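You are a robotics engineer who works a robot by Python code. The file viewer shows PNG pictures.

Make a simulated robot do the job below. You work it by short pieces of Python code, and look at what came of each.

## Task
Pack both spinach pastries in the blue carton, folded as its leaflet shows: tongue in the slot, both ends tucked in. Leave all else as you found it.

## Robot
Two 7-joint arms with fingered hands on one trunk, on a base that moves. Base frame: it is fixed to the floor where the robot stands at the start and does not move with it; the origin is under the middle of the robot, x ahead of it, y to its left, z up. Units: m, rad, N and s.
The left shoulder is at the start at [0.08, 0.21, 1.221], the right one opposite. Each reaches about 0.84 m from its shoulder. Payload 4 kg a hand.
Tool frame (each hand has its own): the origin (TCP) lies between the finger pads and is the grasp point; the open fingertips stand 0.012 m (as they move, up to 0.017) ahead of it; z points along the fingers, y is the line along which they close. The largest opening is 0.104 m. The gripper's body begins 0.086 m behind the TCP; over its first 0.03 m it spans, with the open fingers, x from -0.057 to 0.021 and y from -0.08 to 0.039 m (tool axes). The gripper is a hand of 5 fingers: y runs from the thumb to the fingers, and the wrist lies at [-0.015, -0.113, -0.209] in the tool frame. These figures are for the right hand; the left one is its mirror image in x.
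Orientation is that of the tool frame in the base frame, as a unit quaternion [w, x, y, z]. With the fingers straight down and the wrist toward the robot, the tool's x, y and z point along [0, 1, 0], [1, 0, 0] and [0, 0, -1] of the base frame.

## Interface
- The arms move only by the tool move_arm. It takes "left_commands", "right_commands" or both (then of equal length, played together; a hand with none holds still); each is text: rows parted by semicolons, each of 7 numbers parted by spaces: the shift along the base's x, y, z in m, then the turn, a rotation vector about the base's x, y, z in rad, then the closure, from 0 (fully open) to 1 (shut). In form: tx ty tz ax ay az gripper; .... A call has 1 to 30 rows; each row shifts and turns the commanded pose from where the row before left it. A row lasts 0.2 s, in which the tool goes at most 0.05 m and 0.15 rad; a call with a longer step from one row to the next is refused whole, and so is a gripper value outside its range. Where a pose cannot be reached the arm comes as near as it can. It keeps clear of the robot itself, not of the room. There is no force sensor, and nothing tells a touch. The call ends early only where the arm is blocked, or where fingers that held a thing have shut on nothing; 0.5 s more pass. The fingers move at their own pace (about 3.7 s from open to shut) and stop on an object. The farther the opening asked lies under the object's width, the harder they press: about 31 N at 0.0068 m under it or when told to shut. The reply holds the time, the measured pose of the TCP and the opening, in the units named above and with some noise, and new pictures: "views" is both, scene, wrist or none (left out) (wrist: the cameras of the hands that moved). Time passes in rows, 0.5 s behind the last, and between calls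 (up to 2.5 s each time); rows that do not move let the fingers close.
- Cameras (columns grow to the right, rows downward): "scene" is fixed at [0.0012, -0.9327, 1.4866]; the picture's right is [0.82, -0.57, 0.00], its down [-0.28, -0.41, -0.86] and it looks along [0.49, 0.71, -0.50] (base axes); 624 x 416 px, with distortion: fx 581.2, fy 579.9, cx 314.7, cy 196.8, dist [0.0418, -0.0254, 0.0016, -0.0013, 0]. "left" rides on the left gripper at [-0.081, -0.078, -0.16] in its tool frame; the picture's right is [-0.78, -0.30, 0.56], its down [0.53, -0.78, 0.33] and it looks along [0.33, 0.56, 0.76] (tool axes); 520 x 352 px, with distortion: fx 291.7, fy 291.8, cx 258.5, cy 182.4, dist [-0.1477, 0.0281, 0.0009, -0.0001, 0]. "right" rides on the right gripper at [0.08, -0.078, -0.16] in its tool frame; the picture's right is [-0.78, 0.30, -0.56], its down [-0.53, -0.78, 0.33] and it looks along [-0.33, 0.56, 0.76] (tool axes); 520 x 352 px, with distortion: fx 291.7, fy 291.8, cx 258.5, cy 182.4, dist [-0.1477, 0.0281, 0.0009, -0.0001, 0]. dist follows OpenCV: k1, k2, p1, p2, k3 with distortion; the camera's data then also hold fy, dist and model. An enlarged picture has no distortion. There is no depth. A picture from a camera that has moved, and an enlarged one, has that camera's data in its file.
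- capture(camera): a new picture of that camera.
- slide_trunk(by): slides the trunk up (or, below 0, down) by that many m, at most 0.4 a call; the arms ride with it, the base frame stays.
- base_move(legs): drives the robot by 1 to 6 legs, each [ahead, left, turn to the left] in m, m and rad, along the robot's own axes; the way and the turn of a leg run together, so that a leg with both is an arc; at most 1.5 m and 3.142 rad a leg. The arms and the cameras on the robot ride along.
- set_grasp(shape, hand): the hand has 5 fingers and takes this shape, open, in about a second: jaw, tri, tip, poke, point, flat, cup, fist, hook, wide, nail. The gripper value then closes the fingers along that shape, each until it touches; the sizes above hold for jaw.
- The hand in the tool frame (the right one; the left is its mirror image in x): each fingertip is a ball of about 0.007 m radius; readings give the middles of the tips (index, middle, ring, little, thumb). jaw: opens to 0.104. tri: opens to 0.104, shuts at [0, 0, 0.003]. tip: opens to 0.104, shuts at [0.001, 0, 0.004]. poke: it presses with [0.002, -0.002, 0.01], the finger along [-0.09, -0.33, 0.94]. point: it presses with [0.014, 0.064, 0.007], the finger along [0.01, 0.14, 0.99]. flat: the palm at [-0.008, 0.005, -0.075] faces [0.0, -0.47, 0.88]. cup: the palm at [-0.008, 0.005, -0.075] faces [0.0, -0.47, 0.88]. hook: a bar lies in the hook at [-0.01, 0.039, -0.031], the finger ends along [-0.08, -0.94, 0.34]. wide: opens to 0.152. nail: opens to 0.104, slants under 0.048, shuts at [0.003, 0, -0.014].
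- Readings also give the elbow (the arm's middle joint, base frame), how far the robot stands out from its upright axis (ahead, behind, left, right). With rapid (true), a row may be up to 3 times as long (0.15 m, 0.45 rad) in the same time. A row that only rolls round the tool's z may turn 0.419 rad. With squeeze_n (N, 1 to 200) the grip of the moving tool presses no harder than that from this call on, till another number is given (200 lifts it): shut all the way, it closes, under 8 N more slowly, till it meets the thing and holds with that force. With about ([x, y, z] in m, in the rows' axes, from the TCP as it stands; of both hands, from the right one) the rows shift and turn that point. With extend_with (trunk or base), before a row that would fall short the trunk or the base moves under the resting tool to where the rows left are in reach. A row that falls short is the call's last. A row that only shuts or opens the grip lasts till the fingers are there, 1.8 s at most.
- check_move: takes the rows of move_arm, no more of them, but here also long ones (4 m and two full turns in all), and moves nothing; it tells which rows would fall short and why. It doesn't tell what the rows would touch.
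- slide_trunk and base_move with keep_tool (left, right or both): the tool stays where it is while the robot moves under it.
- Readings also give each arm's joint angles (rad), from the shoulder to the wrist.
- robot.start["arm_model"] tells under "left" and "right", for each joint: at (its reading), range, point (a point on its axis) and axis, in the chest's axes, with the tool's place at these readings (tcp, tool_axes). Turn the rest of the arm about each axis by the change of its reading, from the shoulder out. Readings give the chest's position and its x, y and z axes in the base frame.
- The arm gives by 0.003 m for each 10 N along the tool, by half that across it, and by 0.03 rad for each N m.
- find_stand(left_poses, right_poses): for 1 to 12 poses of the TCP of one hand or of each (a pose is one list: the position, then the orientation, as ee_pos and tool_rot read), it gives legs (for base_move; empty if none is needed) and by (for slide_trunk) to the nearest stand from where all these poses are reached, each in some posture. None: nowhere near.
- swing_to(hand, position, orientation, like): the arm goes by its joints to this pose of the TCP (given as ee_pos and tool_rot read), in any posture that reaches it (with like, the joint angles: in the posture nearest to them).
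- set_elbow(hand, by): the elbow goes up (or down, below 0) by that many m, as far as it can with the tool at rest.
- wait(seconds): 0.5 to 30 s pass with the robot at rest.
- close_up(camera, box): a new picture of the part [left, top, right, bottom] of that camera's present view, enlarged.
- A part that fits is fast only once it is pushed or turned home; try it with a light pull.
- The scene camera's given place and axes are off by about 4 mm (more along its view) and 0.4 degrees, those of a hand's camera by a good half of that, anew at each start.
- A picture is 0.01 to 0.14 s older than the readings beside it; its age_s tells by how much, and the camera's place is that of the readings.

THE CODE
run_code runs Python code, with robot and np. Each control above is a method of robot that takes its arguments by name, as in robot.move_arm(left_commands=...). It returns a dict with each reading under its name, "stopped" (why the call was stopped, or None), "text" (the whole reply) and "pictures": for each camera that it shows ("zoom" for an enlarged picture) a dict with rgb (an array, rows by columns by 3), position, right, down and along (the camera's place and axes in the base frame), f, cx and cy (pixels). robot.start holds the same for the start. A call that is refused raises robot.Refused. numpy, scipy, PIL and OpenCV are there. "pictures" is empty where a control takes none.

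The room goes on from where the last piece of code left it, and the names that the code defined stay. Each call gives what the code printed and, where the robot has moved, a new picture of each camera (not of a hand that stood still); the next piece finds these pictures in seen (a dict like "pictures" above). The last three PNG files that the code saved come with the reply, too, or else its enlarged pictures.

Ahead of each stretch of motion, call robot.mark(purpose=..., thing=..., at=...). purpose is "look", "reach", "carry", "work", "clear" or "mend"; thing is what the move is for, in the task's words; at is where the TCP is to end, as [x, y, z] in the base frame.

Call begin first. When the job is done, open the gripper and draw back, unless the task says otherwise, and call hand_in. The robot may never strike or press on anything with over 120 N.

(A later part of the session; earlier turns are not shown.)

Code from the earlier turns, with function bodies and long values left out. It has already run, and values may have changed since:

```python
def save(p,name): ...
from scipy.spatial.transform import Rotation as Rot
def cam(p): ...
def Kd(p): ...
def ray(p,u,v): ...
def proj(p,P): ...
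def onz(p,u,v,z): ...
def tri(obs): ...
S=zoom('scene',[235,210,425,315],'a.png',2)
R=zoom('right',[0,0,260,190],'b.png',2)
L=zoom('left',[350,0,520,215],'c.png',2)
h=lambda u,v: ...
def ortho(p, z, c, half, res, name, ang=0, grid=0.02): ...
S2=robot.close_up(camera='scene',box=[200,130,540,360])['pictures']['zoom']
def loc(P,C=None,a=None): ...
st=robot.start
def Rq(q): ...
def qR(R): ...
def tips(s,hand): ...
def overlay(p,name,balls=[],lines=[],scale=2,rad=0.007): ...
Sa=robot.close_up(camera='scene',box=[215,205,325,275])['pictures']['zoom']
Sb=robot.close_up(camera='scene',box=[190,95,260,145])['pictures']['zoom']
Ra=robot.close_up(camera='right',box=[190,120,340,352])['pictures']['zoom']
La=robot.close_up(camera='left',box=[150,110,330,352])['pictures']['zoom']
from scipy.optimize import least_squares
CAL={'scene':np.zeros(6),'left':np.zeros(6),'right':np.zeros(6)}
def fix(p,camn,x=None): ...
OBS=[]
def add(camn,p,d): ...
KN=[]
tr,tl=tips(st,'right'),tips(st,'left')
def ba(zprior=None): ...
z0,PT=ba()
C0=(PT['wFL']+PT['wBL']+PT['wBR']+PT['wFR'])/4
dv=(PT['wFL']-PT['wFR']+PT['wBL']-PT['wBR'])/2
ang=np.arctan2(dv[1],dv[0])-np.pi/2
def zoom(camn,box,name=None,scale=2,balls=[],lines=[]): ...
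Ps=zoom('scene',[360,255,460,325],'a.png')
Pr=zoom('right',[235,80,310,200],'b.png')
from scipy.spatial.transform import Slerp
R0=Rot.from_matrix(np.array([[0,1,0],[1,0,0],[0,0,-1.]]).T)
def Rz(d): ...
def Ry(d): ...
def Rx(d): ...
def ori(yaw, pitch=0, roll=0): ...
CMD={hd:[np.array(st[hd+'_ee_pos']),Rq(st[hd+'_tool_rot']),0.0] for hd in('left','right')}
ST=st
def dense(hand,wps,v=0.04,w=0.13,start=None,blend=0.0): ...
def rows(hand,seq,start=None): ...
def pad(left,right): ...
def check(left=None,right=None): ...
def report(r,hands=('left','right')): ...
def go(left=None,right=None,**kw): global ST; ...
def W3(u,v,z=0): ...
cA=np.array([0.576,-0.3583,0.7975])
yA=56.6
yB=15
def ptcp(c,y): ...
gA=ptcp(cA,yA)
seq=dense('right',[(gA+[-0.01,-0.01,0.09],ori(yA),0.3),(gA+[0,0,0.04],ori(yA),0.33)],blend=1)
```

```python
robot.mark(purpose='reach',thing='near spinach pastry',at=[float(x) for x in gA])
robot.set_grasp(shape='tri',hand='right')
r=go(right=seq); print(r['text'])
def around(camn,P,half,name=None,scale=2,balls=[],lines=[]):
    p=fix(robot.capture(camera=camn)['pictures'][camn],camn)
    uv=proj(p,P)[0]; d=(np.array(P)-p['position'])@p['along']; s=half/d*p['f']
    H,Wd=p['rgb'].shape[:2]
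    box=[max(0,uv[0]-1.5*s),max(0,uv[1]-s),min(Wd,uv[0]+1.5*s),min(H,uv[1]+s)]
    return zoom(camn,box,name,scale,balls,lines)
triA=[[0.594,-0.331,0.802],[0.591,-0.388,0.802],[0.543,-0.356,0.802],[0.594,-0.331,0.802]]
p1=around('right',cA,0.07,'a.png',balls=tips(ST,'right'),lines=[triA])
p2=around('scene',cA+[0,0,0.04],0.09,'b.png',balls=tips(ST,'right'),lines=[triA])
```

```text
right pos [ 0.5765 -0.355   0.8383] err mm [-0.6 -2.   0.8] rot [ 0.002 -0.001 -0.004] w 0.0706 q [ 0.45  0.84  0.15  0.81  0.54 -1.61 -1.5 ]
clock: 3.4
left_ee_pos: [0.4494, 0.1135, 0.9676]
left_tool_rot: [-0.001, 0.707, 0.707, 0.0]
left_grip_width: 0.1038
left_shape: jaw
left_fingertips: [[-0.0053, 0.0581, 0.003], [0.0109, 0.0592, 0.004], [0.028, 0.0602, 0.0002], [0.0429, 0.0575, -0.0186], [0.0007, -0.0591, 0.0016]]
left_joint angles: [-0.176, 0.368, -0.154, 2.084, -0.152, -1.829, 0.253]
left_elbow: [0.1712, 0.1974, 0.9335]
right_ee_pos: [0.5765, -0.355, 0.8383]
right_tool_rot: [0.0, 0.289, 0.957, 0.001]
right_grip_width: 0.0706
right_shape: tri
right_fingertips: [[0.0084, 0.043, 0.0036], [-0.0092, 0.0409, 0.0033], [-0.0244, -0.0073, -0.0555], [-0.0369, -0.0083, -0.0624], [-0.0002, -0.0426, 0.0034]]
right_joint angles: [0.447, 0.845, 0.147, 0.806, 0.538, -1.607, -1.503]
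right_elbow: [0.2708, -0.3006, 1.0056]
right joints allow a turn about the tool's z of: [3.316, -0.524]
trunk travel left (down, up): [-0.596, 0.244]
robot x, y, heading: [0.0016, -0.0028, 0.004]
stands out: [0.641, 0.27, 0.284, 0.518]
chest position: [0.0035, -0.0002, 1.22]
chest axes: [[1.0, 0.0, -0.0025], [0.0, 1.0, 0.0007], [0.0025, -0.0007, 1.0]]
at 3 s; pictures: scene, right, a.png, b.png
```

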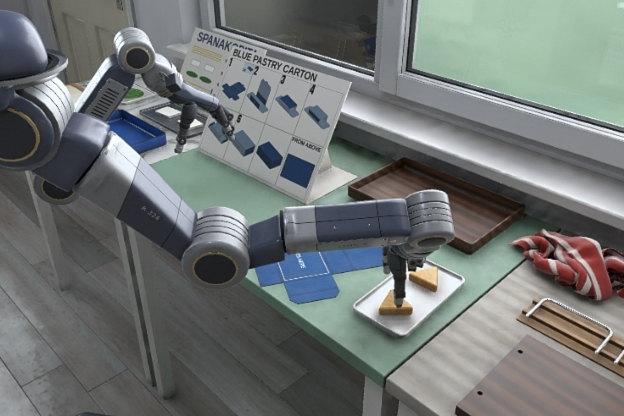

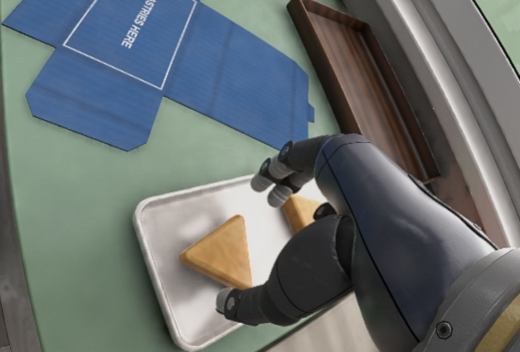

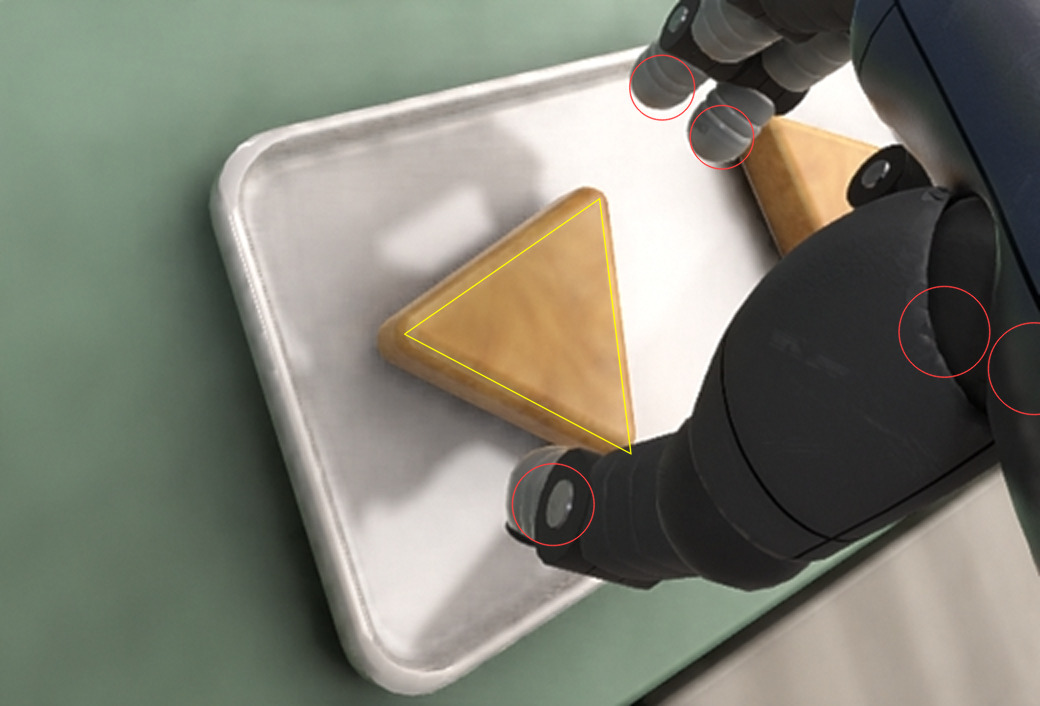

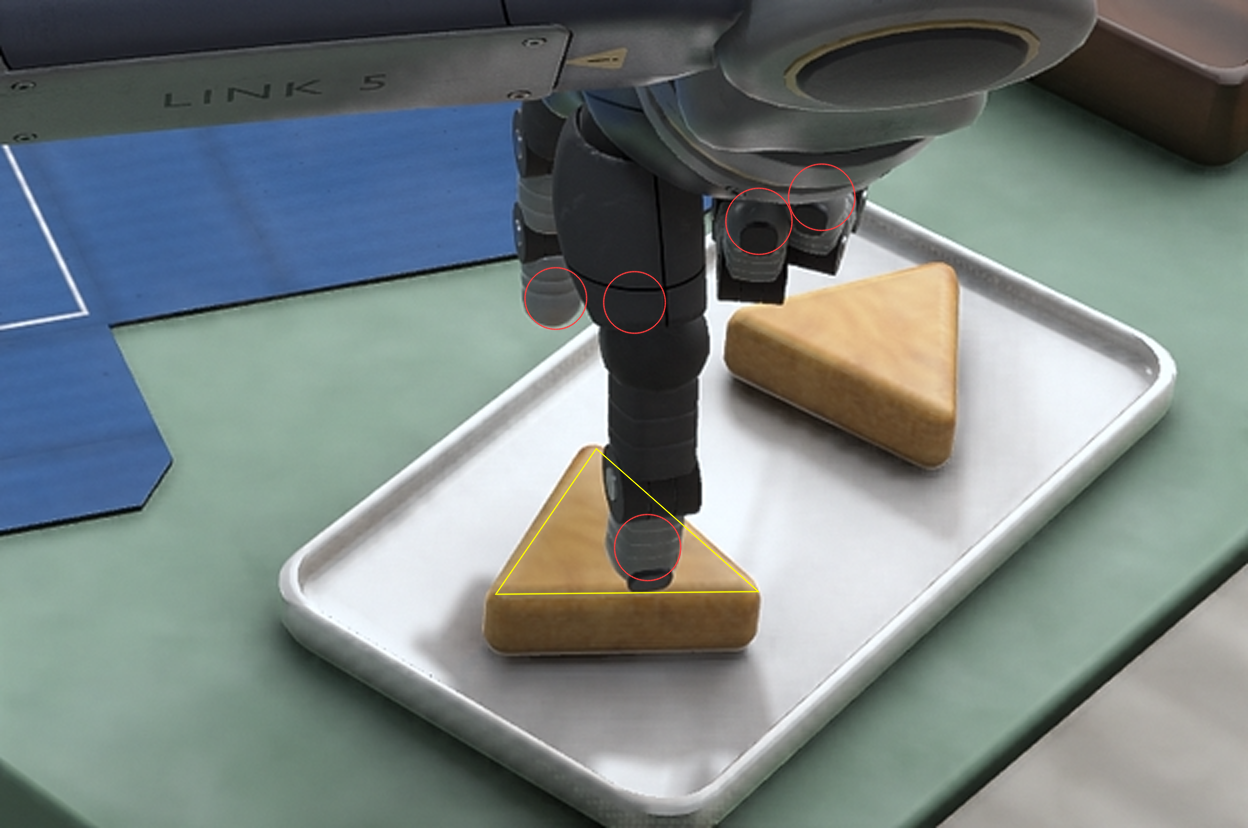

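```python
R2=zoom('right',[10,0,330,170],'a.png')
cA=np.array([0.5755,-0.3575,0.7972])
def ptcp(c,y): return c+ori(y).apply([0.0003,0.005,0])
gA=ptcp(cA,yA)
robot.mark(purpose='reach',thing='near spinach pastry',at=[float(x) for x in gA])
seq=dense('right',[(gA+[0.0003,0.001,0],ori(yA),0.36)],v=0.015)
seq+=[(seq[-1][0],seq[-1][1],0.62)]
r=go(right=seq,squeeze_n=6); print(r['right_fingertips'])
p1=around('right',cA,0.07,'b.png',balls=tips(ST,'right'))
```

```text
right pos [ 0.5759 -0.3527  0.7991] err mm [-2.4 -0.5  1.9] rot [ 0.002 -0.001 -0.004] w 0.0462 q [ 0.45  0.83  0.15  0.7   0.54 -1.51 -1.57]
[[0.0091, 0.0307, 0.0045], [-0.0083, 0.0295, 0.0046], [-0.0246, -0.0058, -0.0648], [-0.0372, -0.0056, -0.0704], [0.0001, -0.0302, 0.0028]]
at 6 s; pictures: scene, right, a.png, b.png
```

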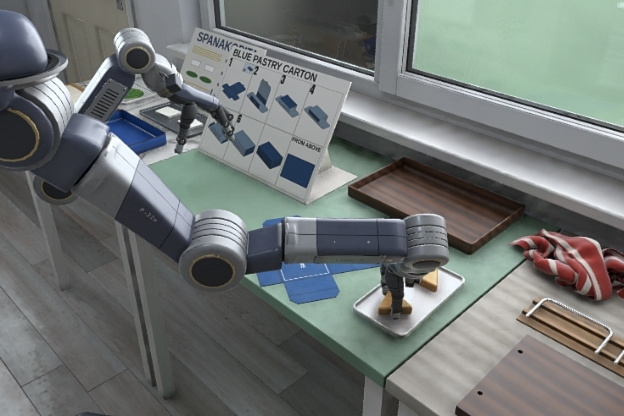

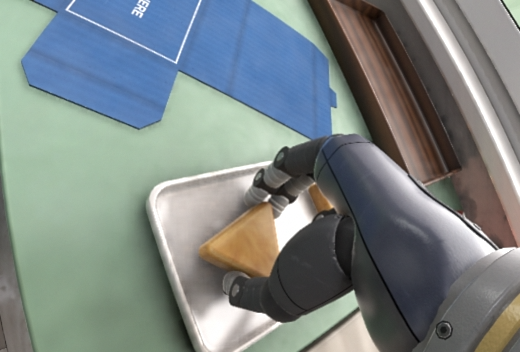

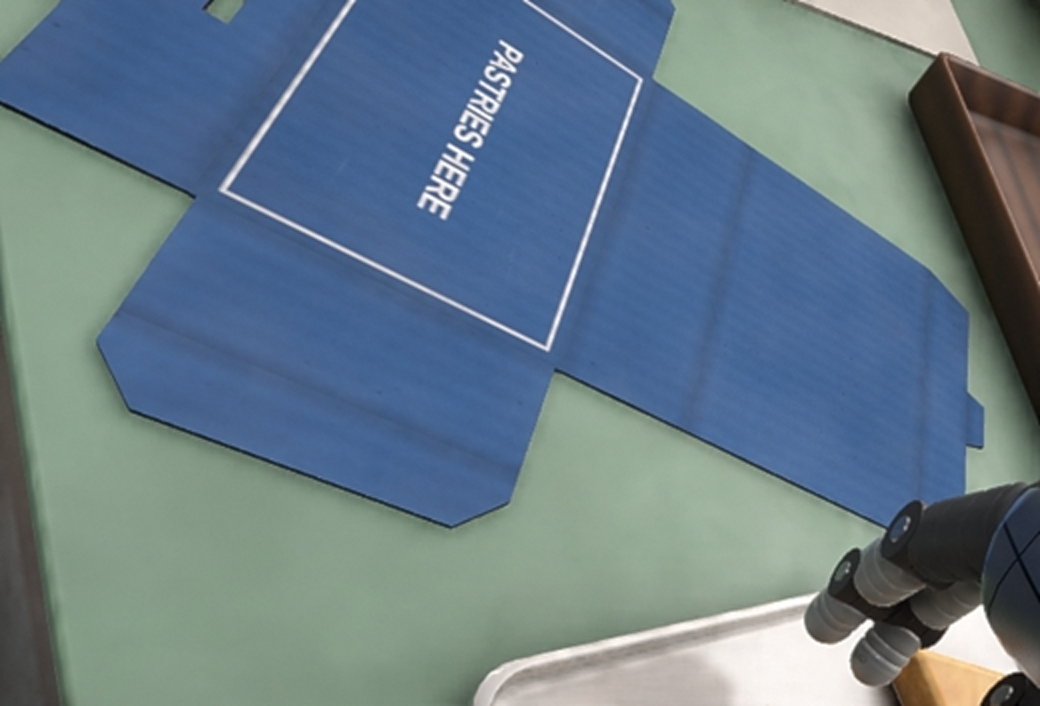

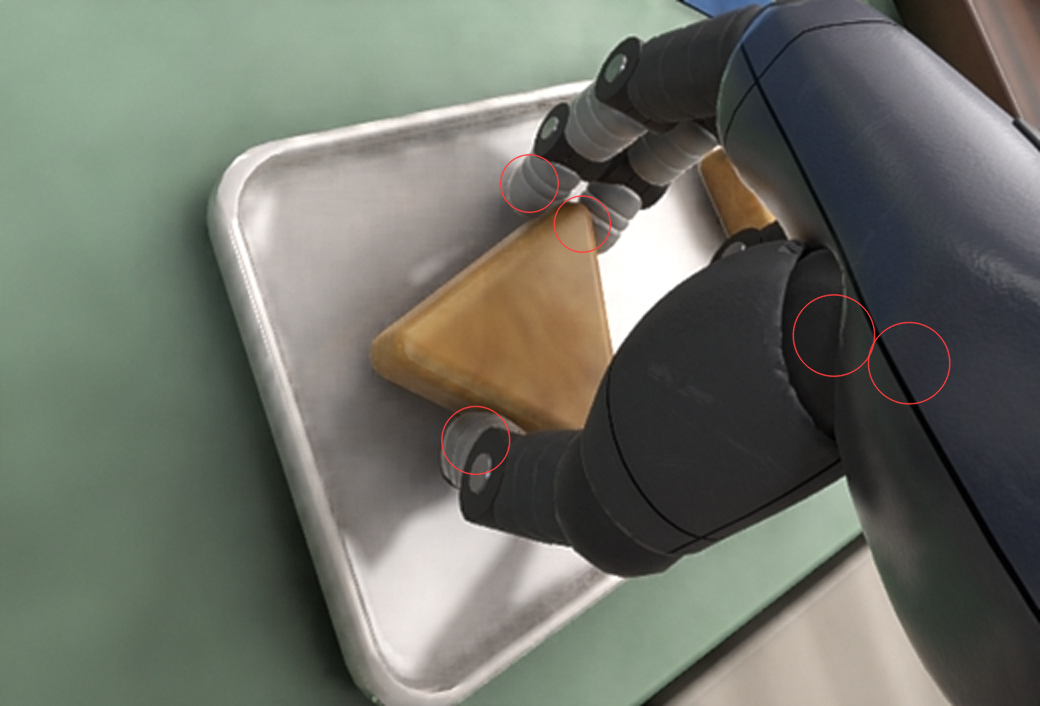

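```python
add('right',R2,{'wFR':(222,189),'wBR':(548,349),'wBL':(641,79),'fl2':(969,313),'endR2':(130,408),'t3':(984,446)})
z0,PT=ba()
def setC():
    global C0,ang
    C0=(PT['wFL']+PT['wBL']+PT['wBR']+PT['wFR'])/4
    dv=(PT['wFL']-PT['wFR']+PT['wBL']-PT['wBR'])/2; ang=np.arctan2(dv[1],dv[0])-np.pi/2; print(C0,np.degrees(ang))
setC()
yP=np.degrees(ang)+60
cP=W3(0.008,0.029); cP[2]=0.7965
gP=ptcp(cP,yP)
robot.mark(purpose='carry',thing='near spinach pastry',at=[float(x) for x in gP])
s1=dense('right',[(CMD['right'][0]+[0,0,0.02],None,None)],v=0.01)
seq=s1+dense('right',[(gA+[-0.003,0.015,0.055],None,None),(gP+[0.003,-0.015,0.05],ori(yP),None),(gP+[0,0,0.012],None,None)],v=0.03,blend=0.8,start=s1[-1])
check(right=seq); r=go(right=seq)
p1=around('right',cP,0.09,'a.png',balls=tips(ST,'right'))
p2=around('scene',cP,0.07,'b.png',balls=tips(ST,'right'))
p3=around('left',cP,0.07,'c.png',balls=tips(ST,'right'))
```

```text
{'scene': array([ 0.0018, -0.0002, -0.0007, -0.0036,  0.0025, -0.0004]), 'left': array([ 0.0014, -0.0013,  0.003 , -0.0021,  0.0023,  0.0022]), 'right': array([-0.0003, -0.0023, -0.0017,  0.0037, -0.0004, -0.0001])} z 0.7821355745586125 0.000591393761275758 rms 1.5639920731149406
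[ 0.5253 -0.118   0.7821] -19.07049946102888
13 rows: every row is in reach
right fingertips at the last pose, as now bent (base frame): [[0.561, -0.063, 0.806], [0.573, -0.077, 0.806], [0.556, -0.113, 0.875], [0.564, -0.122, 0.88], [0.521, -0.11, 0.806]]
right pos [ 0.5465 -0.0901  0.8106] err mm [ 0.6 -0.4  2.1] rot [ 0.    -0.004  0.001] w 0.0455 q [-0.12  0.4   0.04  1.38  0.37 -1.26 -0.66]
at 9 s; pictures: scene, right, a.png, b.png, c.png
```

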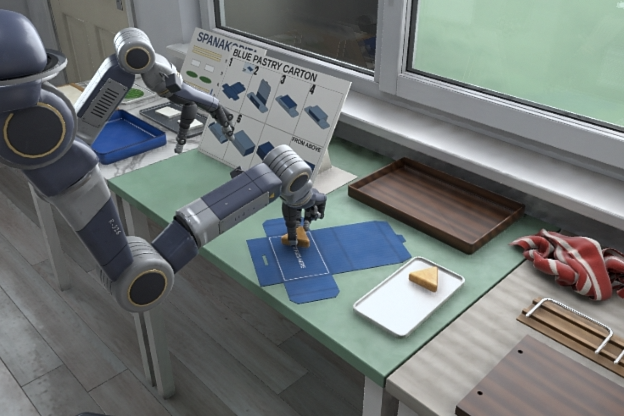

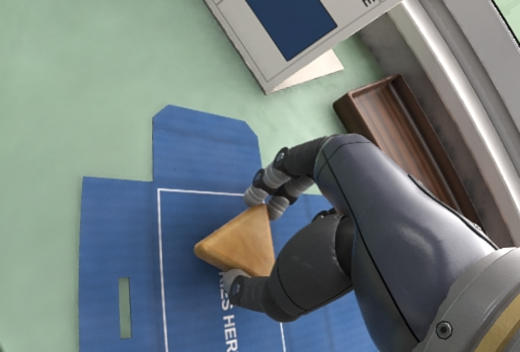

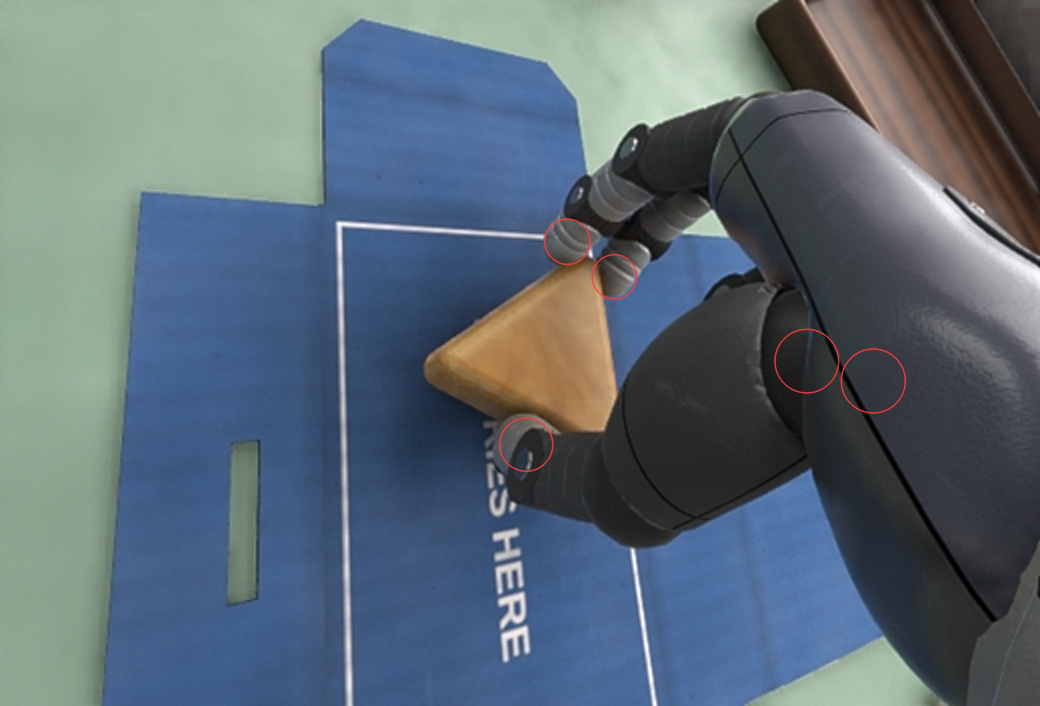

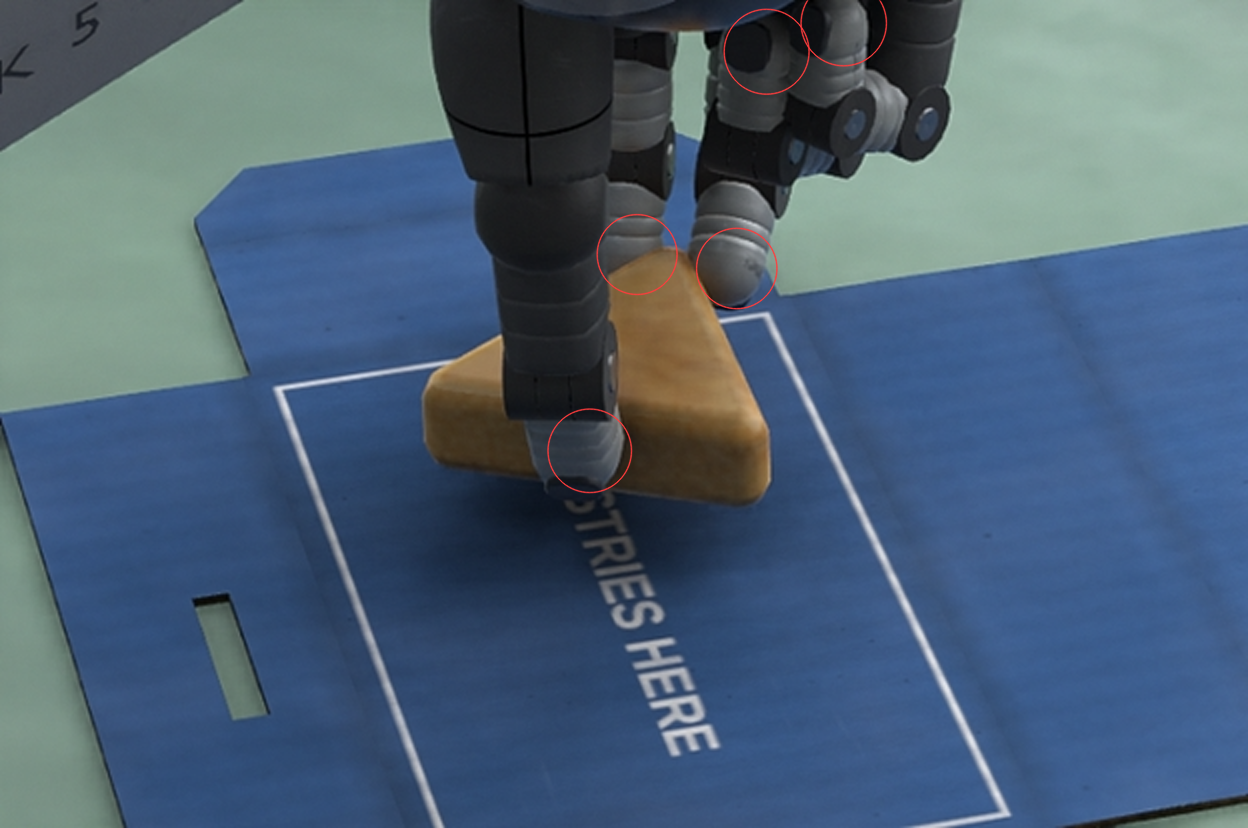

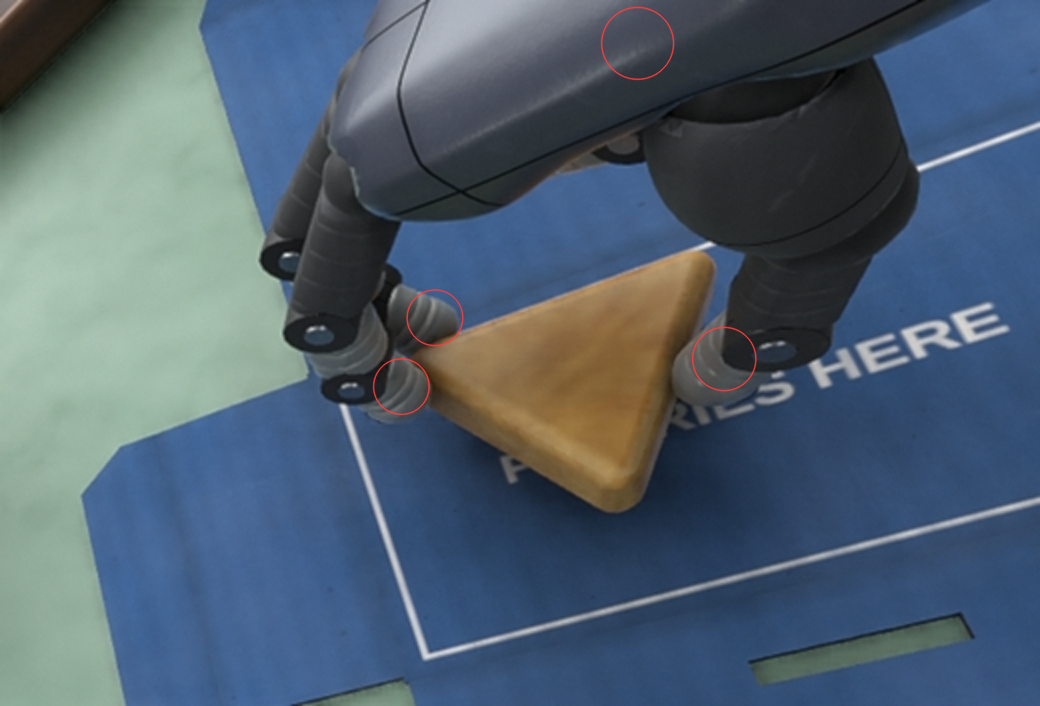

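```python
add('right',p1,{'wFL':(339,224),'frontL':(142,192),'endL2':(361,19)})
add('scene',p2,{'wFL':(277,388),'wBL':(769,315),'wBR':(1007,815),'endL2':(245,169)})
add('left',p3,{'wFL':(426,657)})
tr=tips(ST,'right')
KN+= [(tr[1],'scene',p2,*h(731,268)),(tr[0],'left',p3,*h(400,386)),(tr[1],'left',p3,*h(431,323)),(tr[0],'right',p1,*h(568,241)),(tr[1],'right',p1,*h(615,274))]
z0,PT=ba(); setC()
gP[2]=0.7952
r=go(right=dense('right',[(gP,None,None)],v=0.005))
robot.mark(purpose='clear',thing='near spinach pastry',at=[float(x) for x in gP+[0,0,0.05]])
s1=[(gP,CMD['right'][1],0.42)]
r=go(right=s1+dense('right',[(gP+[0,0,0.04],None,None)],v=0.02,start=s1[-1]))
cB=np.array([0.6765,-0.335,0.797]); gB=ptcp(cB,yB)-ori(yB).apply([0,0.002,0])
robot.mark(purpose='reach',thing='far spinach pastry',at=[float(x) for x in gB])
seq=dense('right',[(gP+[0.01,-0.02,0.06],None,None),(gB+[-0.005,0.01,0.06],ori(yB),None),(gB+[0,0,0.03],None,None)],v=0.035,blend=0.8)
check(right=seq); r=go(right=seq)
triB=[[0.709,-0.327,0.802],[0.654,-0.312,0.802],[0.670,-0.367,0.802],[0.709,-0.327,0.802]]
tt=tips(ST,'right')[[0,1,4]]
p1=around('right',cB,0.07,'a.png',balls=list(tt)+list(tt-[0,0,0.03]),lines=[triB])
p2=around('scene',cB+[0,0,0.02],0.07,'b.png',balls=list(tt)+list(tt-[0,0,0.03]),lines=[triB])
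```

```text
{'scene': array([ 0.0012, -0.0007,  0.0004, -0.0041,  0.0031, -0.0003]), 'left': array([ 0.0013, -0.0019,  0.0024, -0.0029,  0.0036,  0.0015]), 'right': array([-0.0009, -0.0026, -0.0016,  0.0026,  0.0012,  0.0007])} z 0.7824392021083296 0.00046110833603018984 rms 1.471185515859415
[ 0.5253 -0.1184  0.7824] -19.159448678147626
right pos [ 0.5449 -0.0889  0.7994] err mm [-1.   0.8  4.2] rot [ 0.002 -0.01   0.001] w 0.0455 q [-0.12  0.39  0.04  1.36  0.38 -1.22 -0.67]
right pos [ 0.5447 -0.0881  0.8391] err mm [-1.2  1.6  3.9] rot [ 0.    -0.004  0.001] w 0.0623 q [-0.11  0.43  0.03  1.44  0.36 -1.34 -0.62]
9 rows: every row is in reach
right fingertips at the last pose, as now bent (base frame): [[0.711, -0.316, 0.824], [0.717, -0.333, 0.824], [0.677, -0.36, 0.883], [0.679, -0.372, 0.89], [0.64, -0.344, 0.825]]
right pos [ 0.6763 -0.3346  0.8291] err mm [-3.  -0.7  2.1] rot [ 0.    -0.003  0.005] w 0.0621 q [ 0.26  0.87  0.2   0.72  0.28 -1.08 -0.76]
at 15 s; pictures: scene, right, a.png, b.png
```

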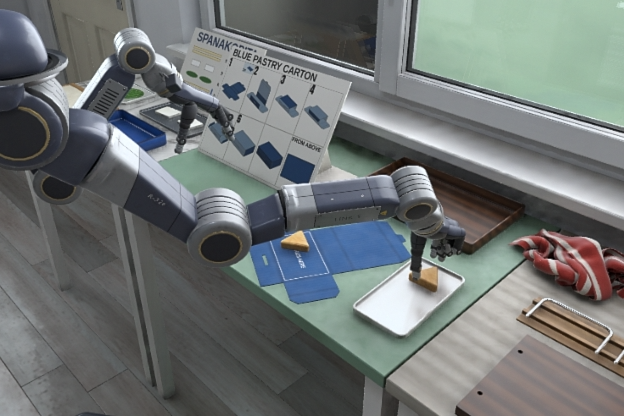

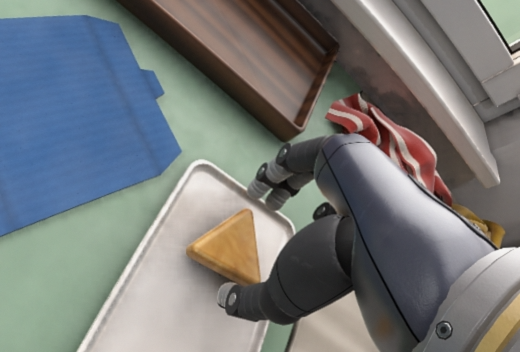

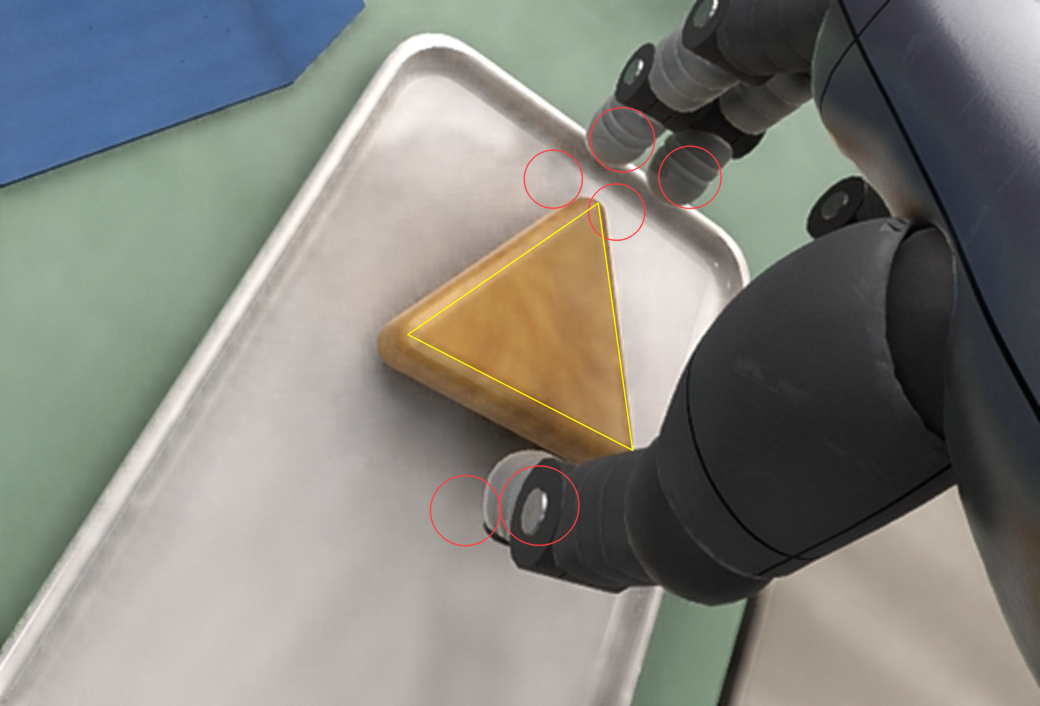

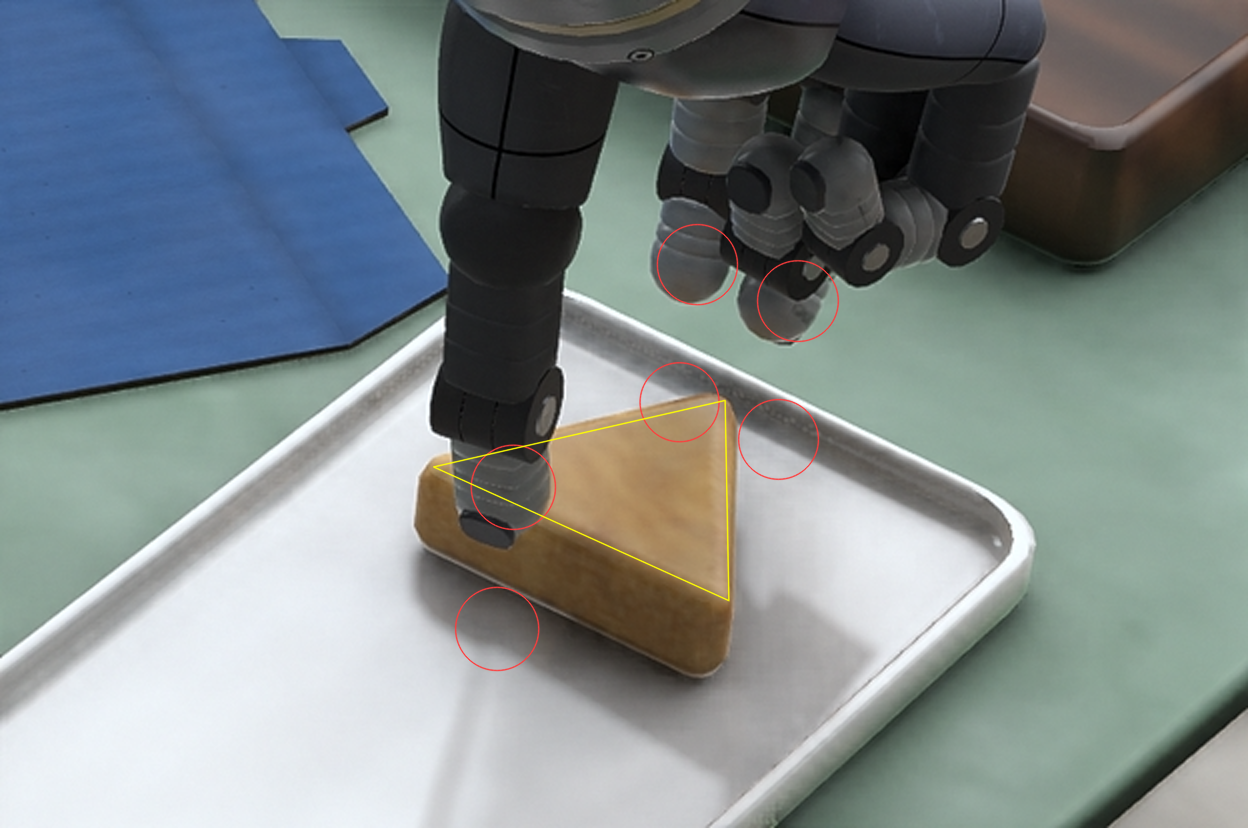

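```python
for i in range(3):
    r=robot.capture(camera='right'); print(r.keys(), r['pictures']['right']['position'],r['pictures']['right']['along'])
r=robot.check_move(right_commands='0 0 0 0 0 0 0.42'); print(r)
print(tips(ST,'right'))
```

```text
dict_keys(['stopped', 'text', 'taken', 'pictures']) [ 0.5798 -0.2783  0.9867] [ 0.6266 -0.1744 -0.7595]
dict_keys(['stopped', 'text', 'taken', 'pictures']) [ 0.5798 -0.2783  0.9867] [ 0.6266 -0.1744 -0.7595]
dict_keys(['stopped', 'text', 'taken', 'pictures']) [ 0.5798 -0.2783  0.9867] [ 0.6266 -0.1744 -0.7595]
{'stopped': None, 'text': 'every row is in reach\nright fingertips at the last pose, as now bent (base frame): [[0.711, -0.316, 0.824], [0.717, -0.333, 0.824], [0.677, -0.36, 0.883], [0.679, -0.372, 0.89], [0.64, -0.344, 0.825]]', 'every row is in reach': '', 'right fingertips at the last pose, as now bent (base frame)': [[0.711, -0.316, 0.824], [0.717, -0.333, 0.824], [0.677, -0.36, 0.883], [0.679, -0.372, 0.89], [0.64, -0.344, 0.825]], 'pictures': {}}
[[ 0.7094 -0.3164  0.8248]
 [ 0.716  -0.3341  0.8249]
 [ 0.6756 -0.3606  0.8844]
 [ 0.6779 -0.3723  0.8914]
 [ 0.6385 -0.3451  0.8258]]
at 15 s; pictures: scene
```

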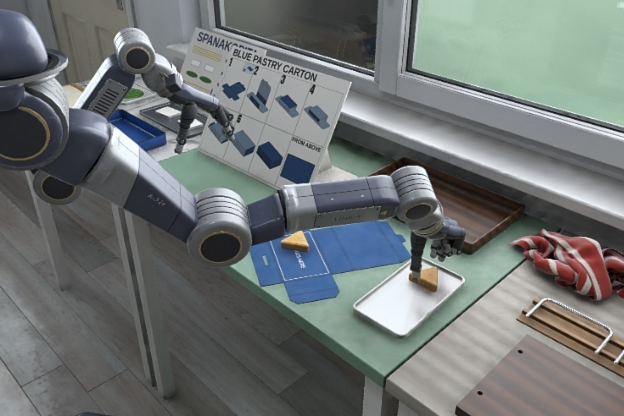

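```python
def camintool(s,p,hd):
    Rt=Rq(s[hd+'_tool_rot']); return Rt.inv().apply(p['position']-np.array(s[hd+'_ee_pos'])),Rt.inv().apply(p['along']),Rt.inv().apply(p['right'])
print(camintool(st,st['pictures']['right'],'right')); print(camintool(ST,robot.capture(camera='right')['pictures']['right'],'right')); print(camintool(st,st['pictures']['left'],'left')); print(camintool(ST,robot.capture(camera='left')['pictures']['left'],'left'))
def aim(hd,n=6):
    # the robot's commanded fingertip places, from check_move (nothing moves)
    acc=[]
    for k in range(n):
        d=k*0.001/n
        r=robot.check_move(**{hd+'_commands':'%.5f %.5f %.5f 0 0 0 %.3f'%(d,d,d,CMD[hd][2])})
        acc.append(np.array(r[hd+' fingertips at the last pose, as now bent (base frame)'])-d)
    T=np.mean(acc,0); F=np.array(ST[hd+'_fingertips'])
    Rf,_=Rot.align_vectors(T-T.mean(0),F-F.mean(0))
    return T.mean(0)-Rf.apply(F.mean(0)),Rf
for hd in('left','right'):
    p,Rf=aim(hd); print(hd,p,CMD[hd][0],ST[hd+'_ee_pos'],(Rf*CMD[hd][1].inv()).as_rotvec())
```

```text
(array([ 0.0794, -0.0792, -0.16  ]), array([-0.3339,  0.5562,  0.7611]), array([-0.7764,  0.2956, -0.5566]))
(array([ 0.0797, -0.0778, -0.1578]), array([-0.333 ,  0.5564,  0.7612]), array([-0.7782,  0.2937, -0.5552]))
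(array([-0.0793, -0.0796, -0.1596]), array([0.3337, 0.5561, 0.7611]), array([-0.7755, -0.2971,  0.557 ]))
(array([-0.078 , -0.0804, -0.1604]), array([0.3333, 0.5561, 0.7614]), array([-0.7764, -0.2965,  0.5563]))
left [0.447  0.1135 0.9668] [0.4481 0.113  0.9669] [0.4488, 0.113, 0.9662] [ 0.0051 -0.0056  0.0054]
right [ 0.6778 -0.3335  0.8282] [ 0.6793 -0.3339  0.827 ] [0.6763, -0.3346, 0.8291] [ 0.0105 -0.0005  0.0036]
at 15 s; pictures: scene
```

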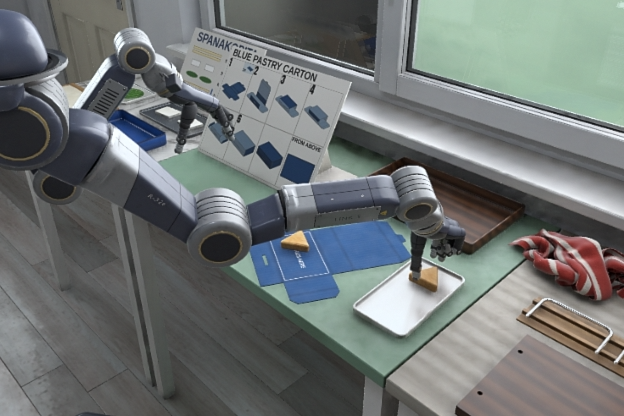

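```python
CIT={'left':[np.array([-0.081,-0.078,-0.16]),np.array([-0.0793,-0.0796,-0.1596]),np.array([-0.078,-0.0804,-0.1604])],'right':[np.array([0.08,-0.078,-0.16]),np.array([0.0794,-0.0792,-0.16]),np.array([0.0797,-0.0778,-0.1578])]}
def camR(p):
    M=np.stack([p['right'],p['down'],p['along']],1); U,_,Vt=np.linalg.svd(M); return Rot.from_matrix(U@Vt)
def mk(r,a):
    r=np.array(r);a=np.array(a); return camR({'right':r,'along':a,'down':np.cross(a,r)})
RCT={'right':mk([-0.7766,0.2957,-0.5563],[-0.3335,0.5562,0.7612]),'left':mk([-0.7766,-0.2957,0.5563],[0.3335,0.5562,0.7612])}
def cit(hd):
    m=np.mean(CIT['right']+[c*[-1,1,1] for c in CIT['left']],0); return m if hd=='right' else m*[-1,1,1]
TP={}
def upd(learn=True):
    for hd in('left','right'):
        p=robot.capture(camera=hd)['pictures'][hd]; Rt=camR(p)*RCT[hd].inv()
        if learn: CIT[hd].append(Rt.inv().apply(p['position']-np.array(ST[hd+'_ee_pos'])))
        TP[hd]=(p['position']-Rt.apply(cit(hd)),Rt)
def ft(hd): return TP[hd][0]+TP[hd][1].apply(np.array(ST[hd+'_fingertips']))
def report(r,hands=('left','right')):
    upd()
    for hd in hands:
        e=TP[hd][0]-CMD[hd][0]; er=(TP[hd][1]*CMD[hd][1].inv()).as_rotvec()
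        print(hd,'pos',TP[hd][0],'err mm',(e*1000).round(1),'rot',er.round(3),'w',r[hd+'_grip_width'],'q',np.array(r[hd+'_joint angles']).round(2))
def sync(hd):
    p,Rf=aim(hd); F=np.array(ST[hd+'_fingertips']).mean(0)
    p=p+Rf.apply(F)-CMD[hd][1].apply(F); print('sync',hd,((p-CMD[hd][0])*1000).round(1),(Rf*CMD[hd][1].inv()).as_rotvec().round(3)); CMD[hd][0]=p
sync('left');sync('right'); upd(False); print(TP['left'][0],TP['right'][0])
gB=np.array([0.6785,-0.3335,0.7985])
robot.mark(purpose='reach',thing='far spinach pastry',at=[float(x) for x in gB])
seq=dense('right',[(gB,ori(yB),0.42)],v=0.012)
seq+=[(seq[-1][0],seq[-1][1],0.62)]
r=go(right=seq,squeeze_n=6); print(r['right_fingertips'])
p1=around('right',cB,0.07,'b.png',balls=ft('right'))
```

```text
sync left [-1.2  0.7  0.1] [ 0.005 -0.006  0.005]
sync right [-1.5  0.2  1. ] [ 0.011 -0.     0.004]
[0.4472 0.1146 0.9669] [ 0.6772 -0.3341  0.8273]
right pos [ 0.6776 -0.3345  0.7991] err mm [-0.9 -1.   0.6] rot [ 0.003 -0.004  0.002] w 0.0451 q [ 0.26  0.87  0.21  0.62  0.3  -0.99 -0.81]
[[0.0089, 0.0298, 0.0042], [-0.0093, 0.0289, 0.0036], [-0.0246, -0.0063, -0.0626], [-0.0359, -0.0077, -0.0684], [0.0002, -0.0313, 0.0032]]
at 18 s; pictures: scene, right, b.png
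```

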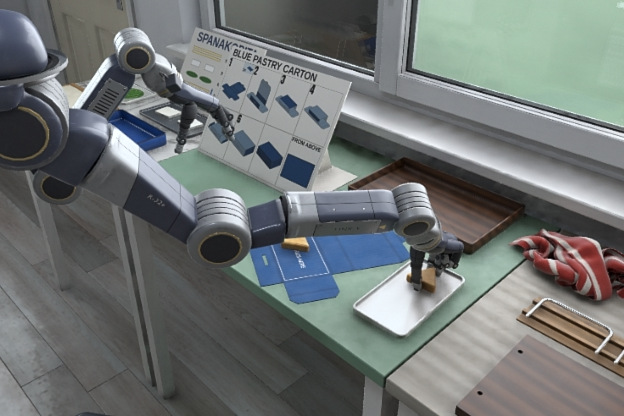

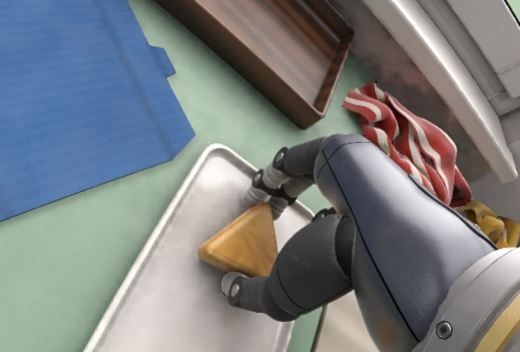

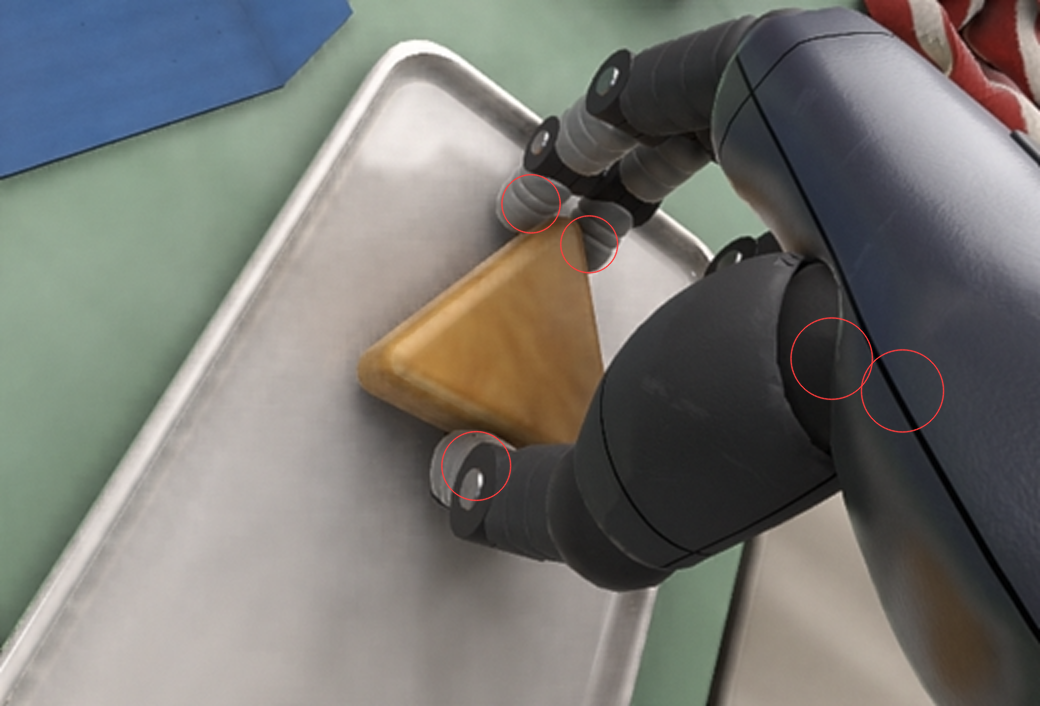

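```python
yP=np.degrees(ang)
cP=W3(-0.008,-0.031); cP[2]=0.7968
gP=ptcp(cP,yP)
robot.mark(purpose='carry',thing='far spinach pastry',at=[float(x) for x in gP])
s1=dense('right',[(CMD['right'][0]+[0,0,0.02],None,None)],v=0.01)
seq=s1+dense('right',[(gB+[-0.01,0.012,0.055],None,None),(gP+[0.01,-0.012,0.05],ori(yP),None),(gP+[0,0,0.022],None,None)],v=0.03,blend=0.8,start=s1[-1])
check(right=seq); r=go(right=seq); print(TP['left'][0])
p1=around('right',cP,0.09,'a.png',balls=ft('right'))
p2=around('scene',cP,0.07,'b.png',balls=ft('right'))
p3=around('left',cP,0.07,'c.png',balls=ft('right'))
```

```text
12 rows: every row is in reach
right fingertips at the last pose, as now bent (base frame): [[0.543, -0.147, 0.815], [0.537, -0.164, 0.815], [0.497, -0.168, 0.882], [0.493, -0.178, 0.887], [0.483, -0.136, 0.816]]
right pos [ 0.5139 -0.1468  0.8192] err mm [ 1.5 -0.4  0.4] rot [-0.006 -0.    -0.002] w 0.045 q [-0.32  0.23  0.06  1.63 -0.37 -1.31  0.58]
[0.4483 0.114  0.9666]
at 21 s; pictures: scene, right, a.png, b.png, c.png
```

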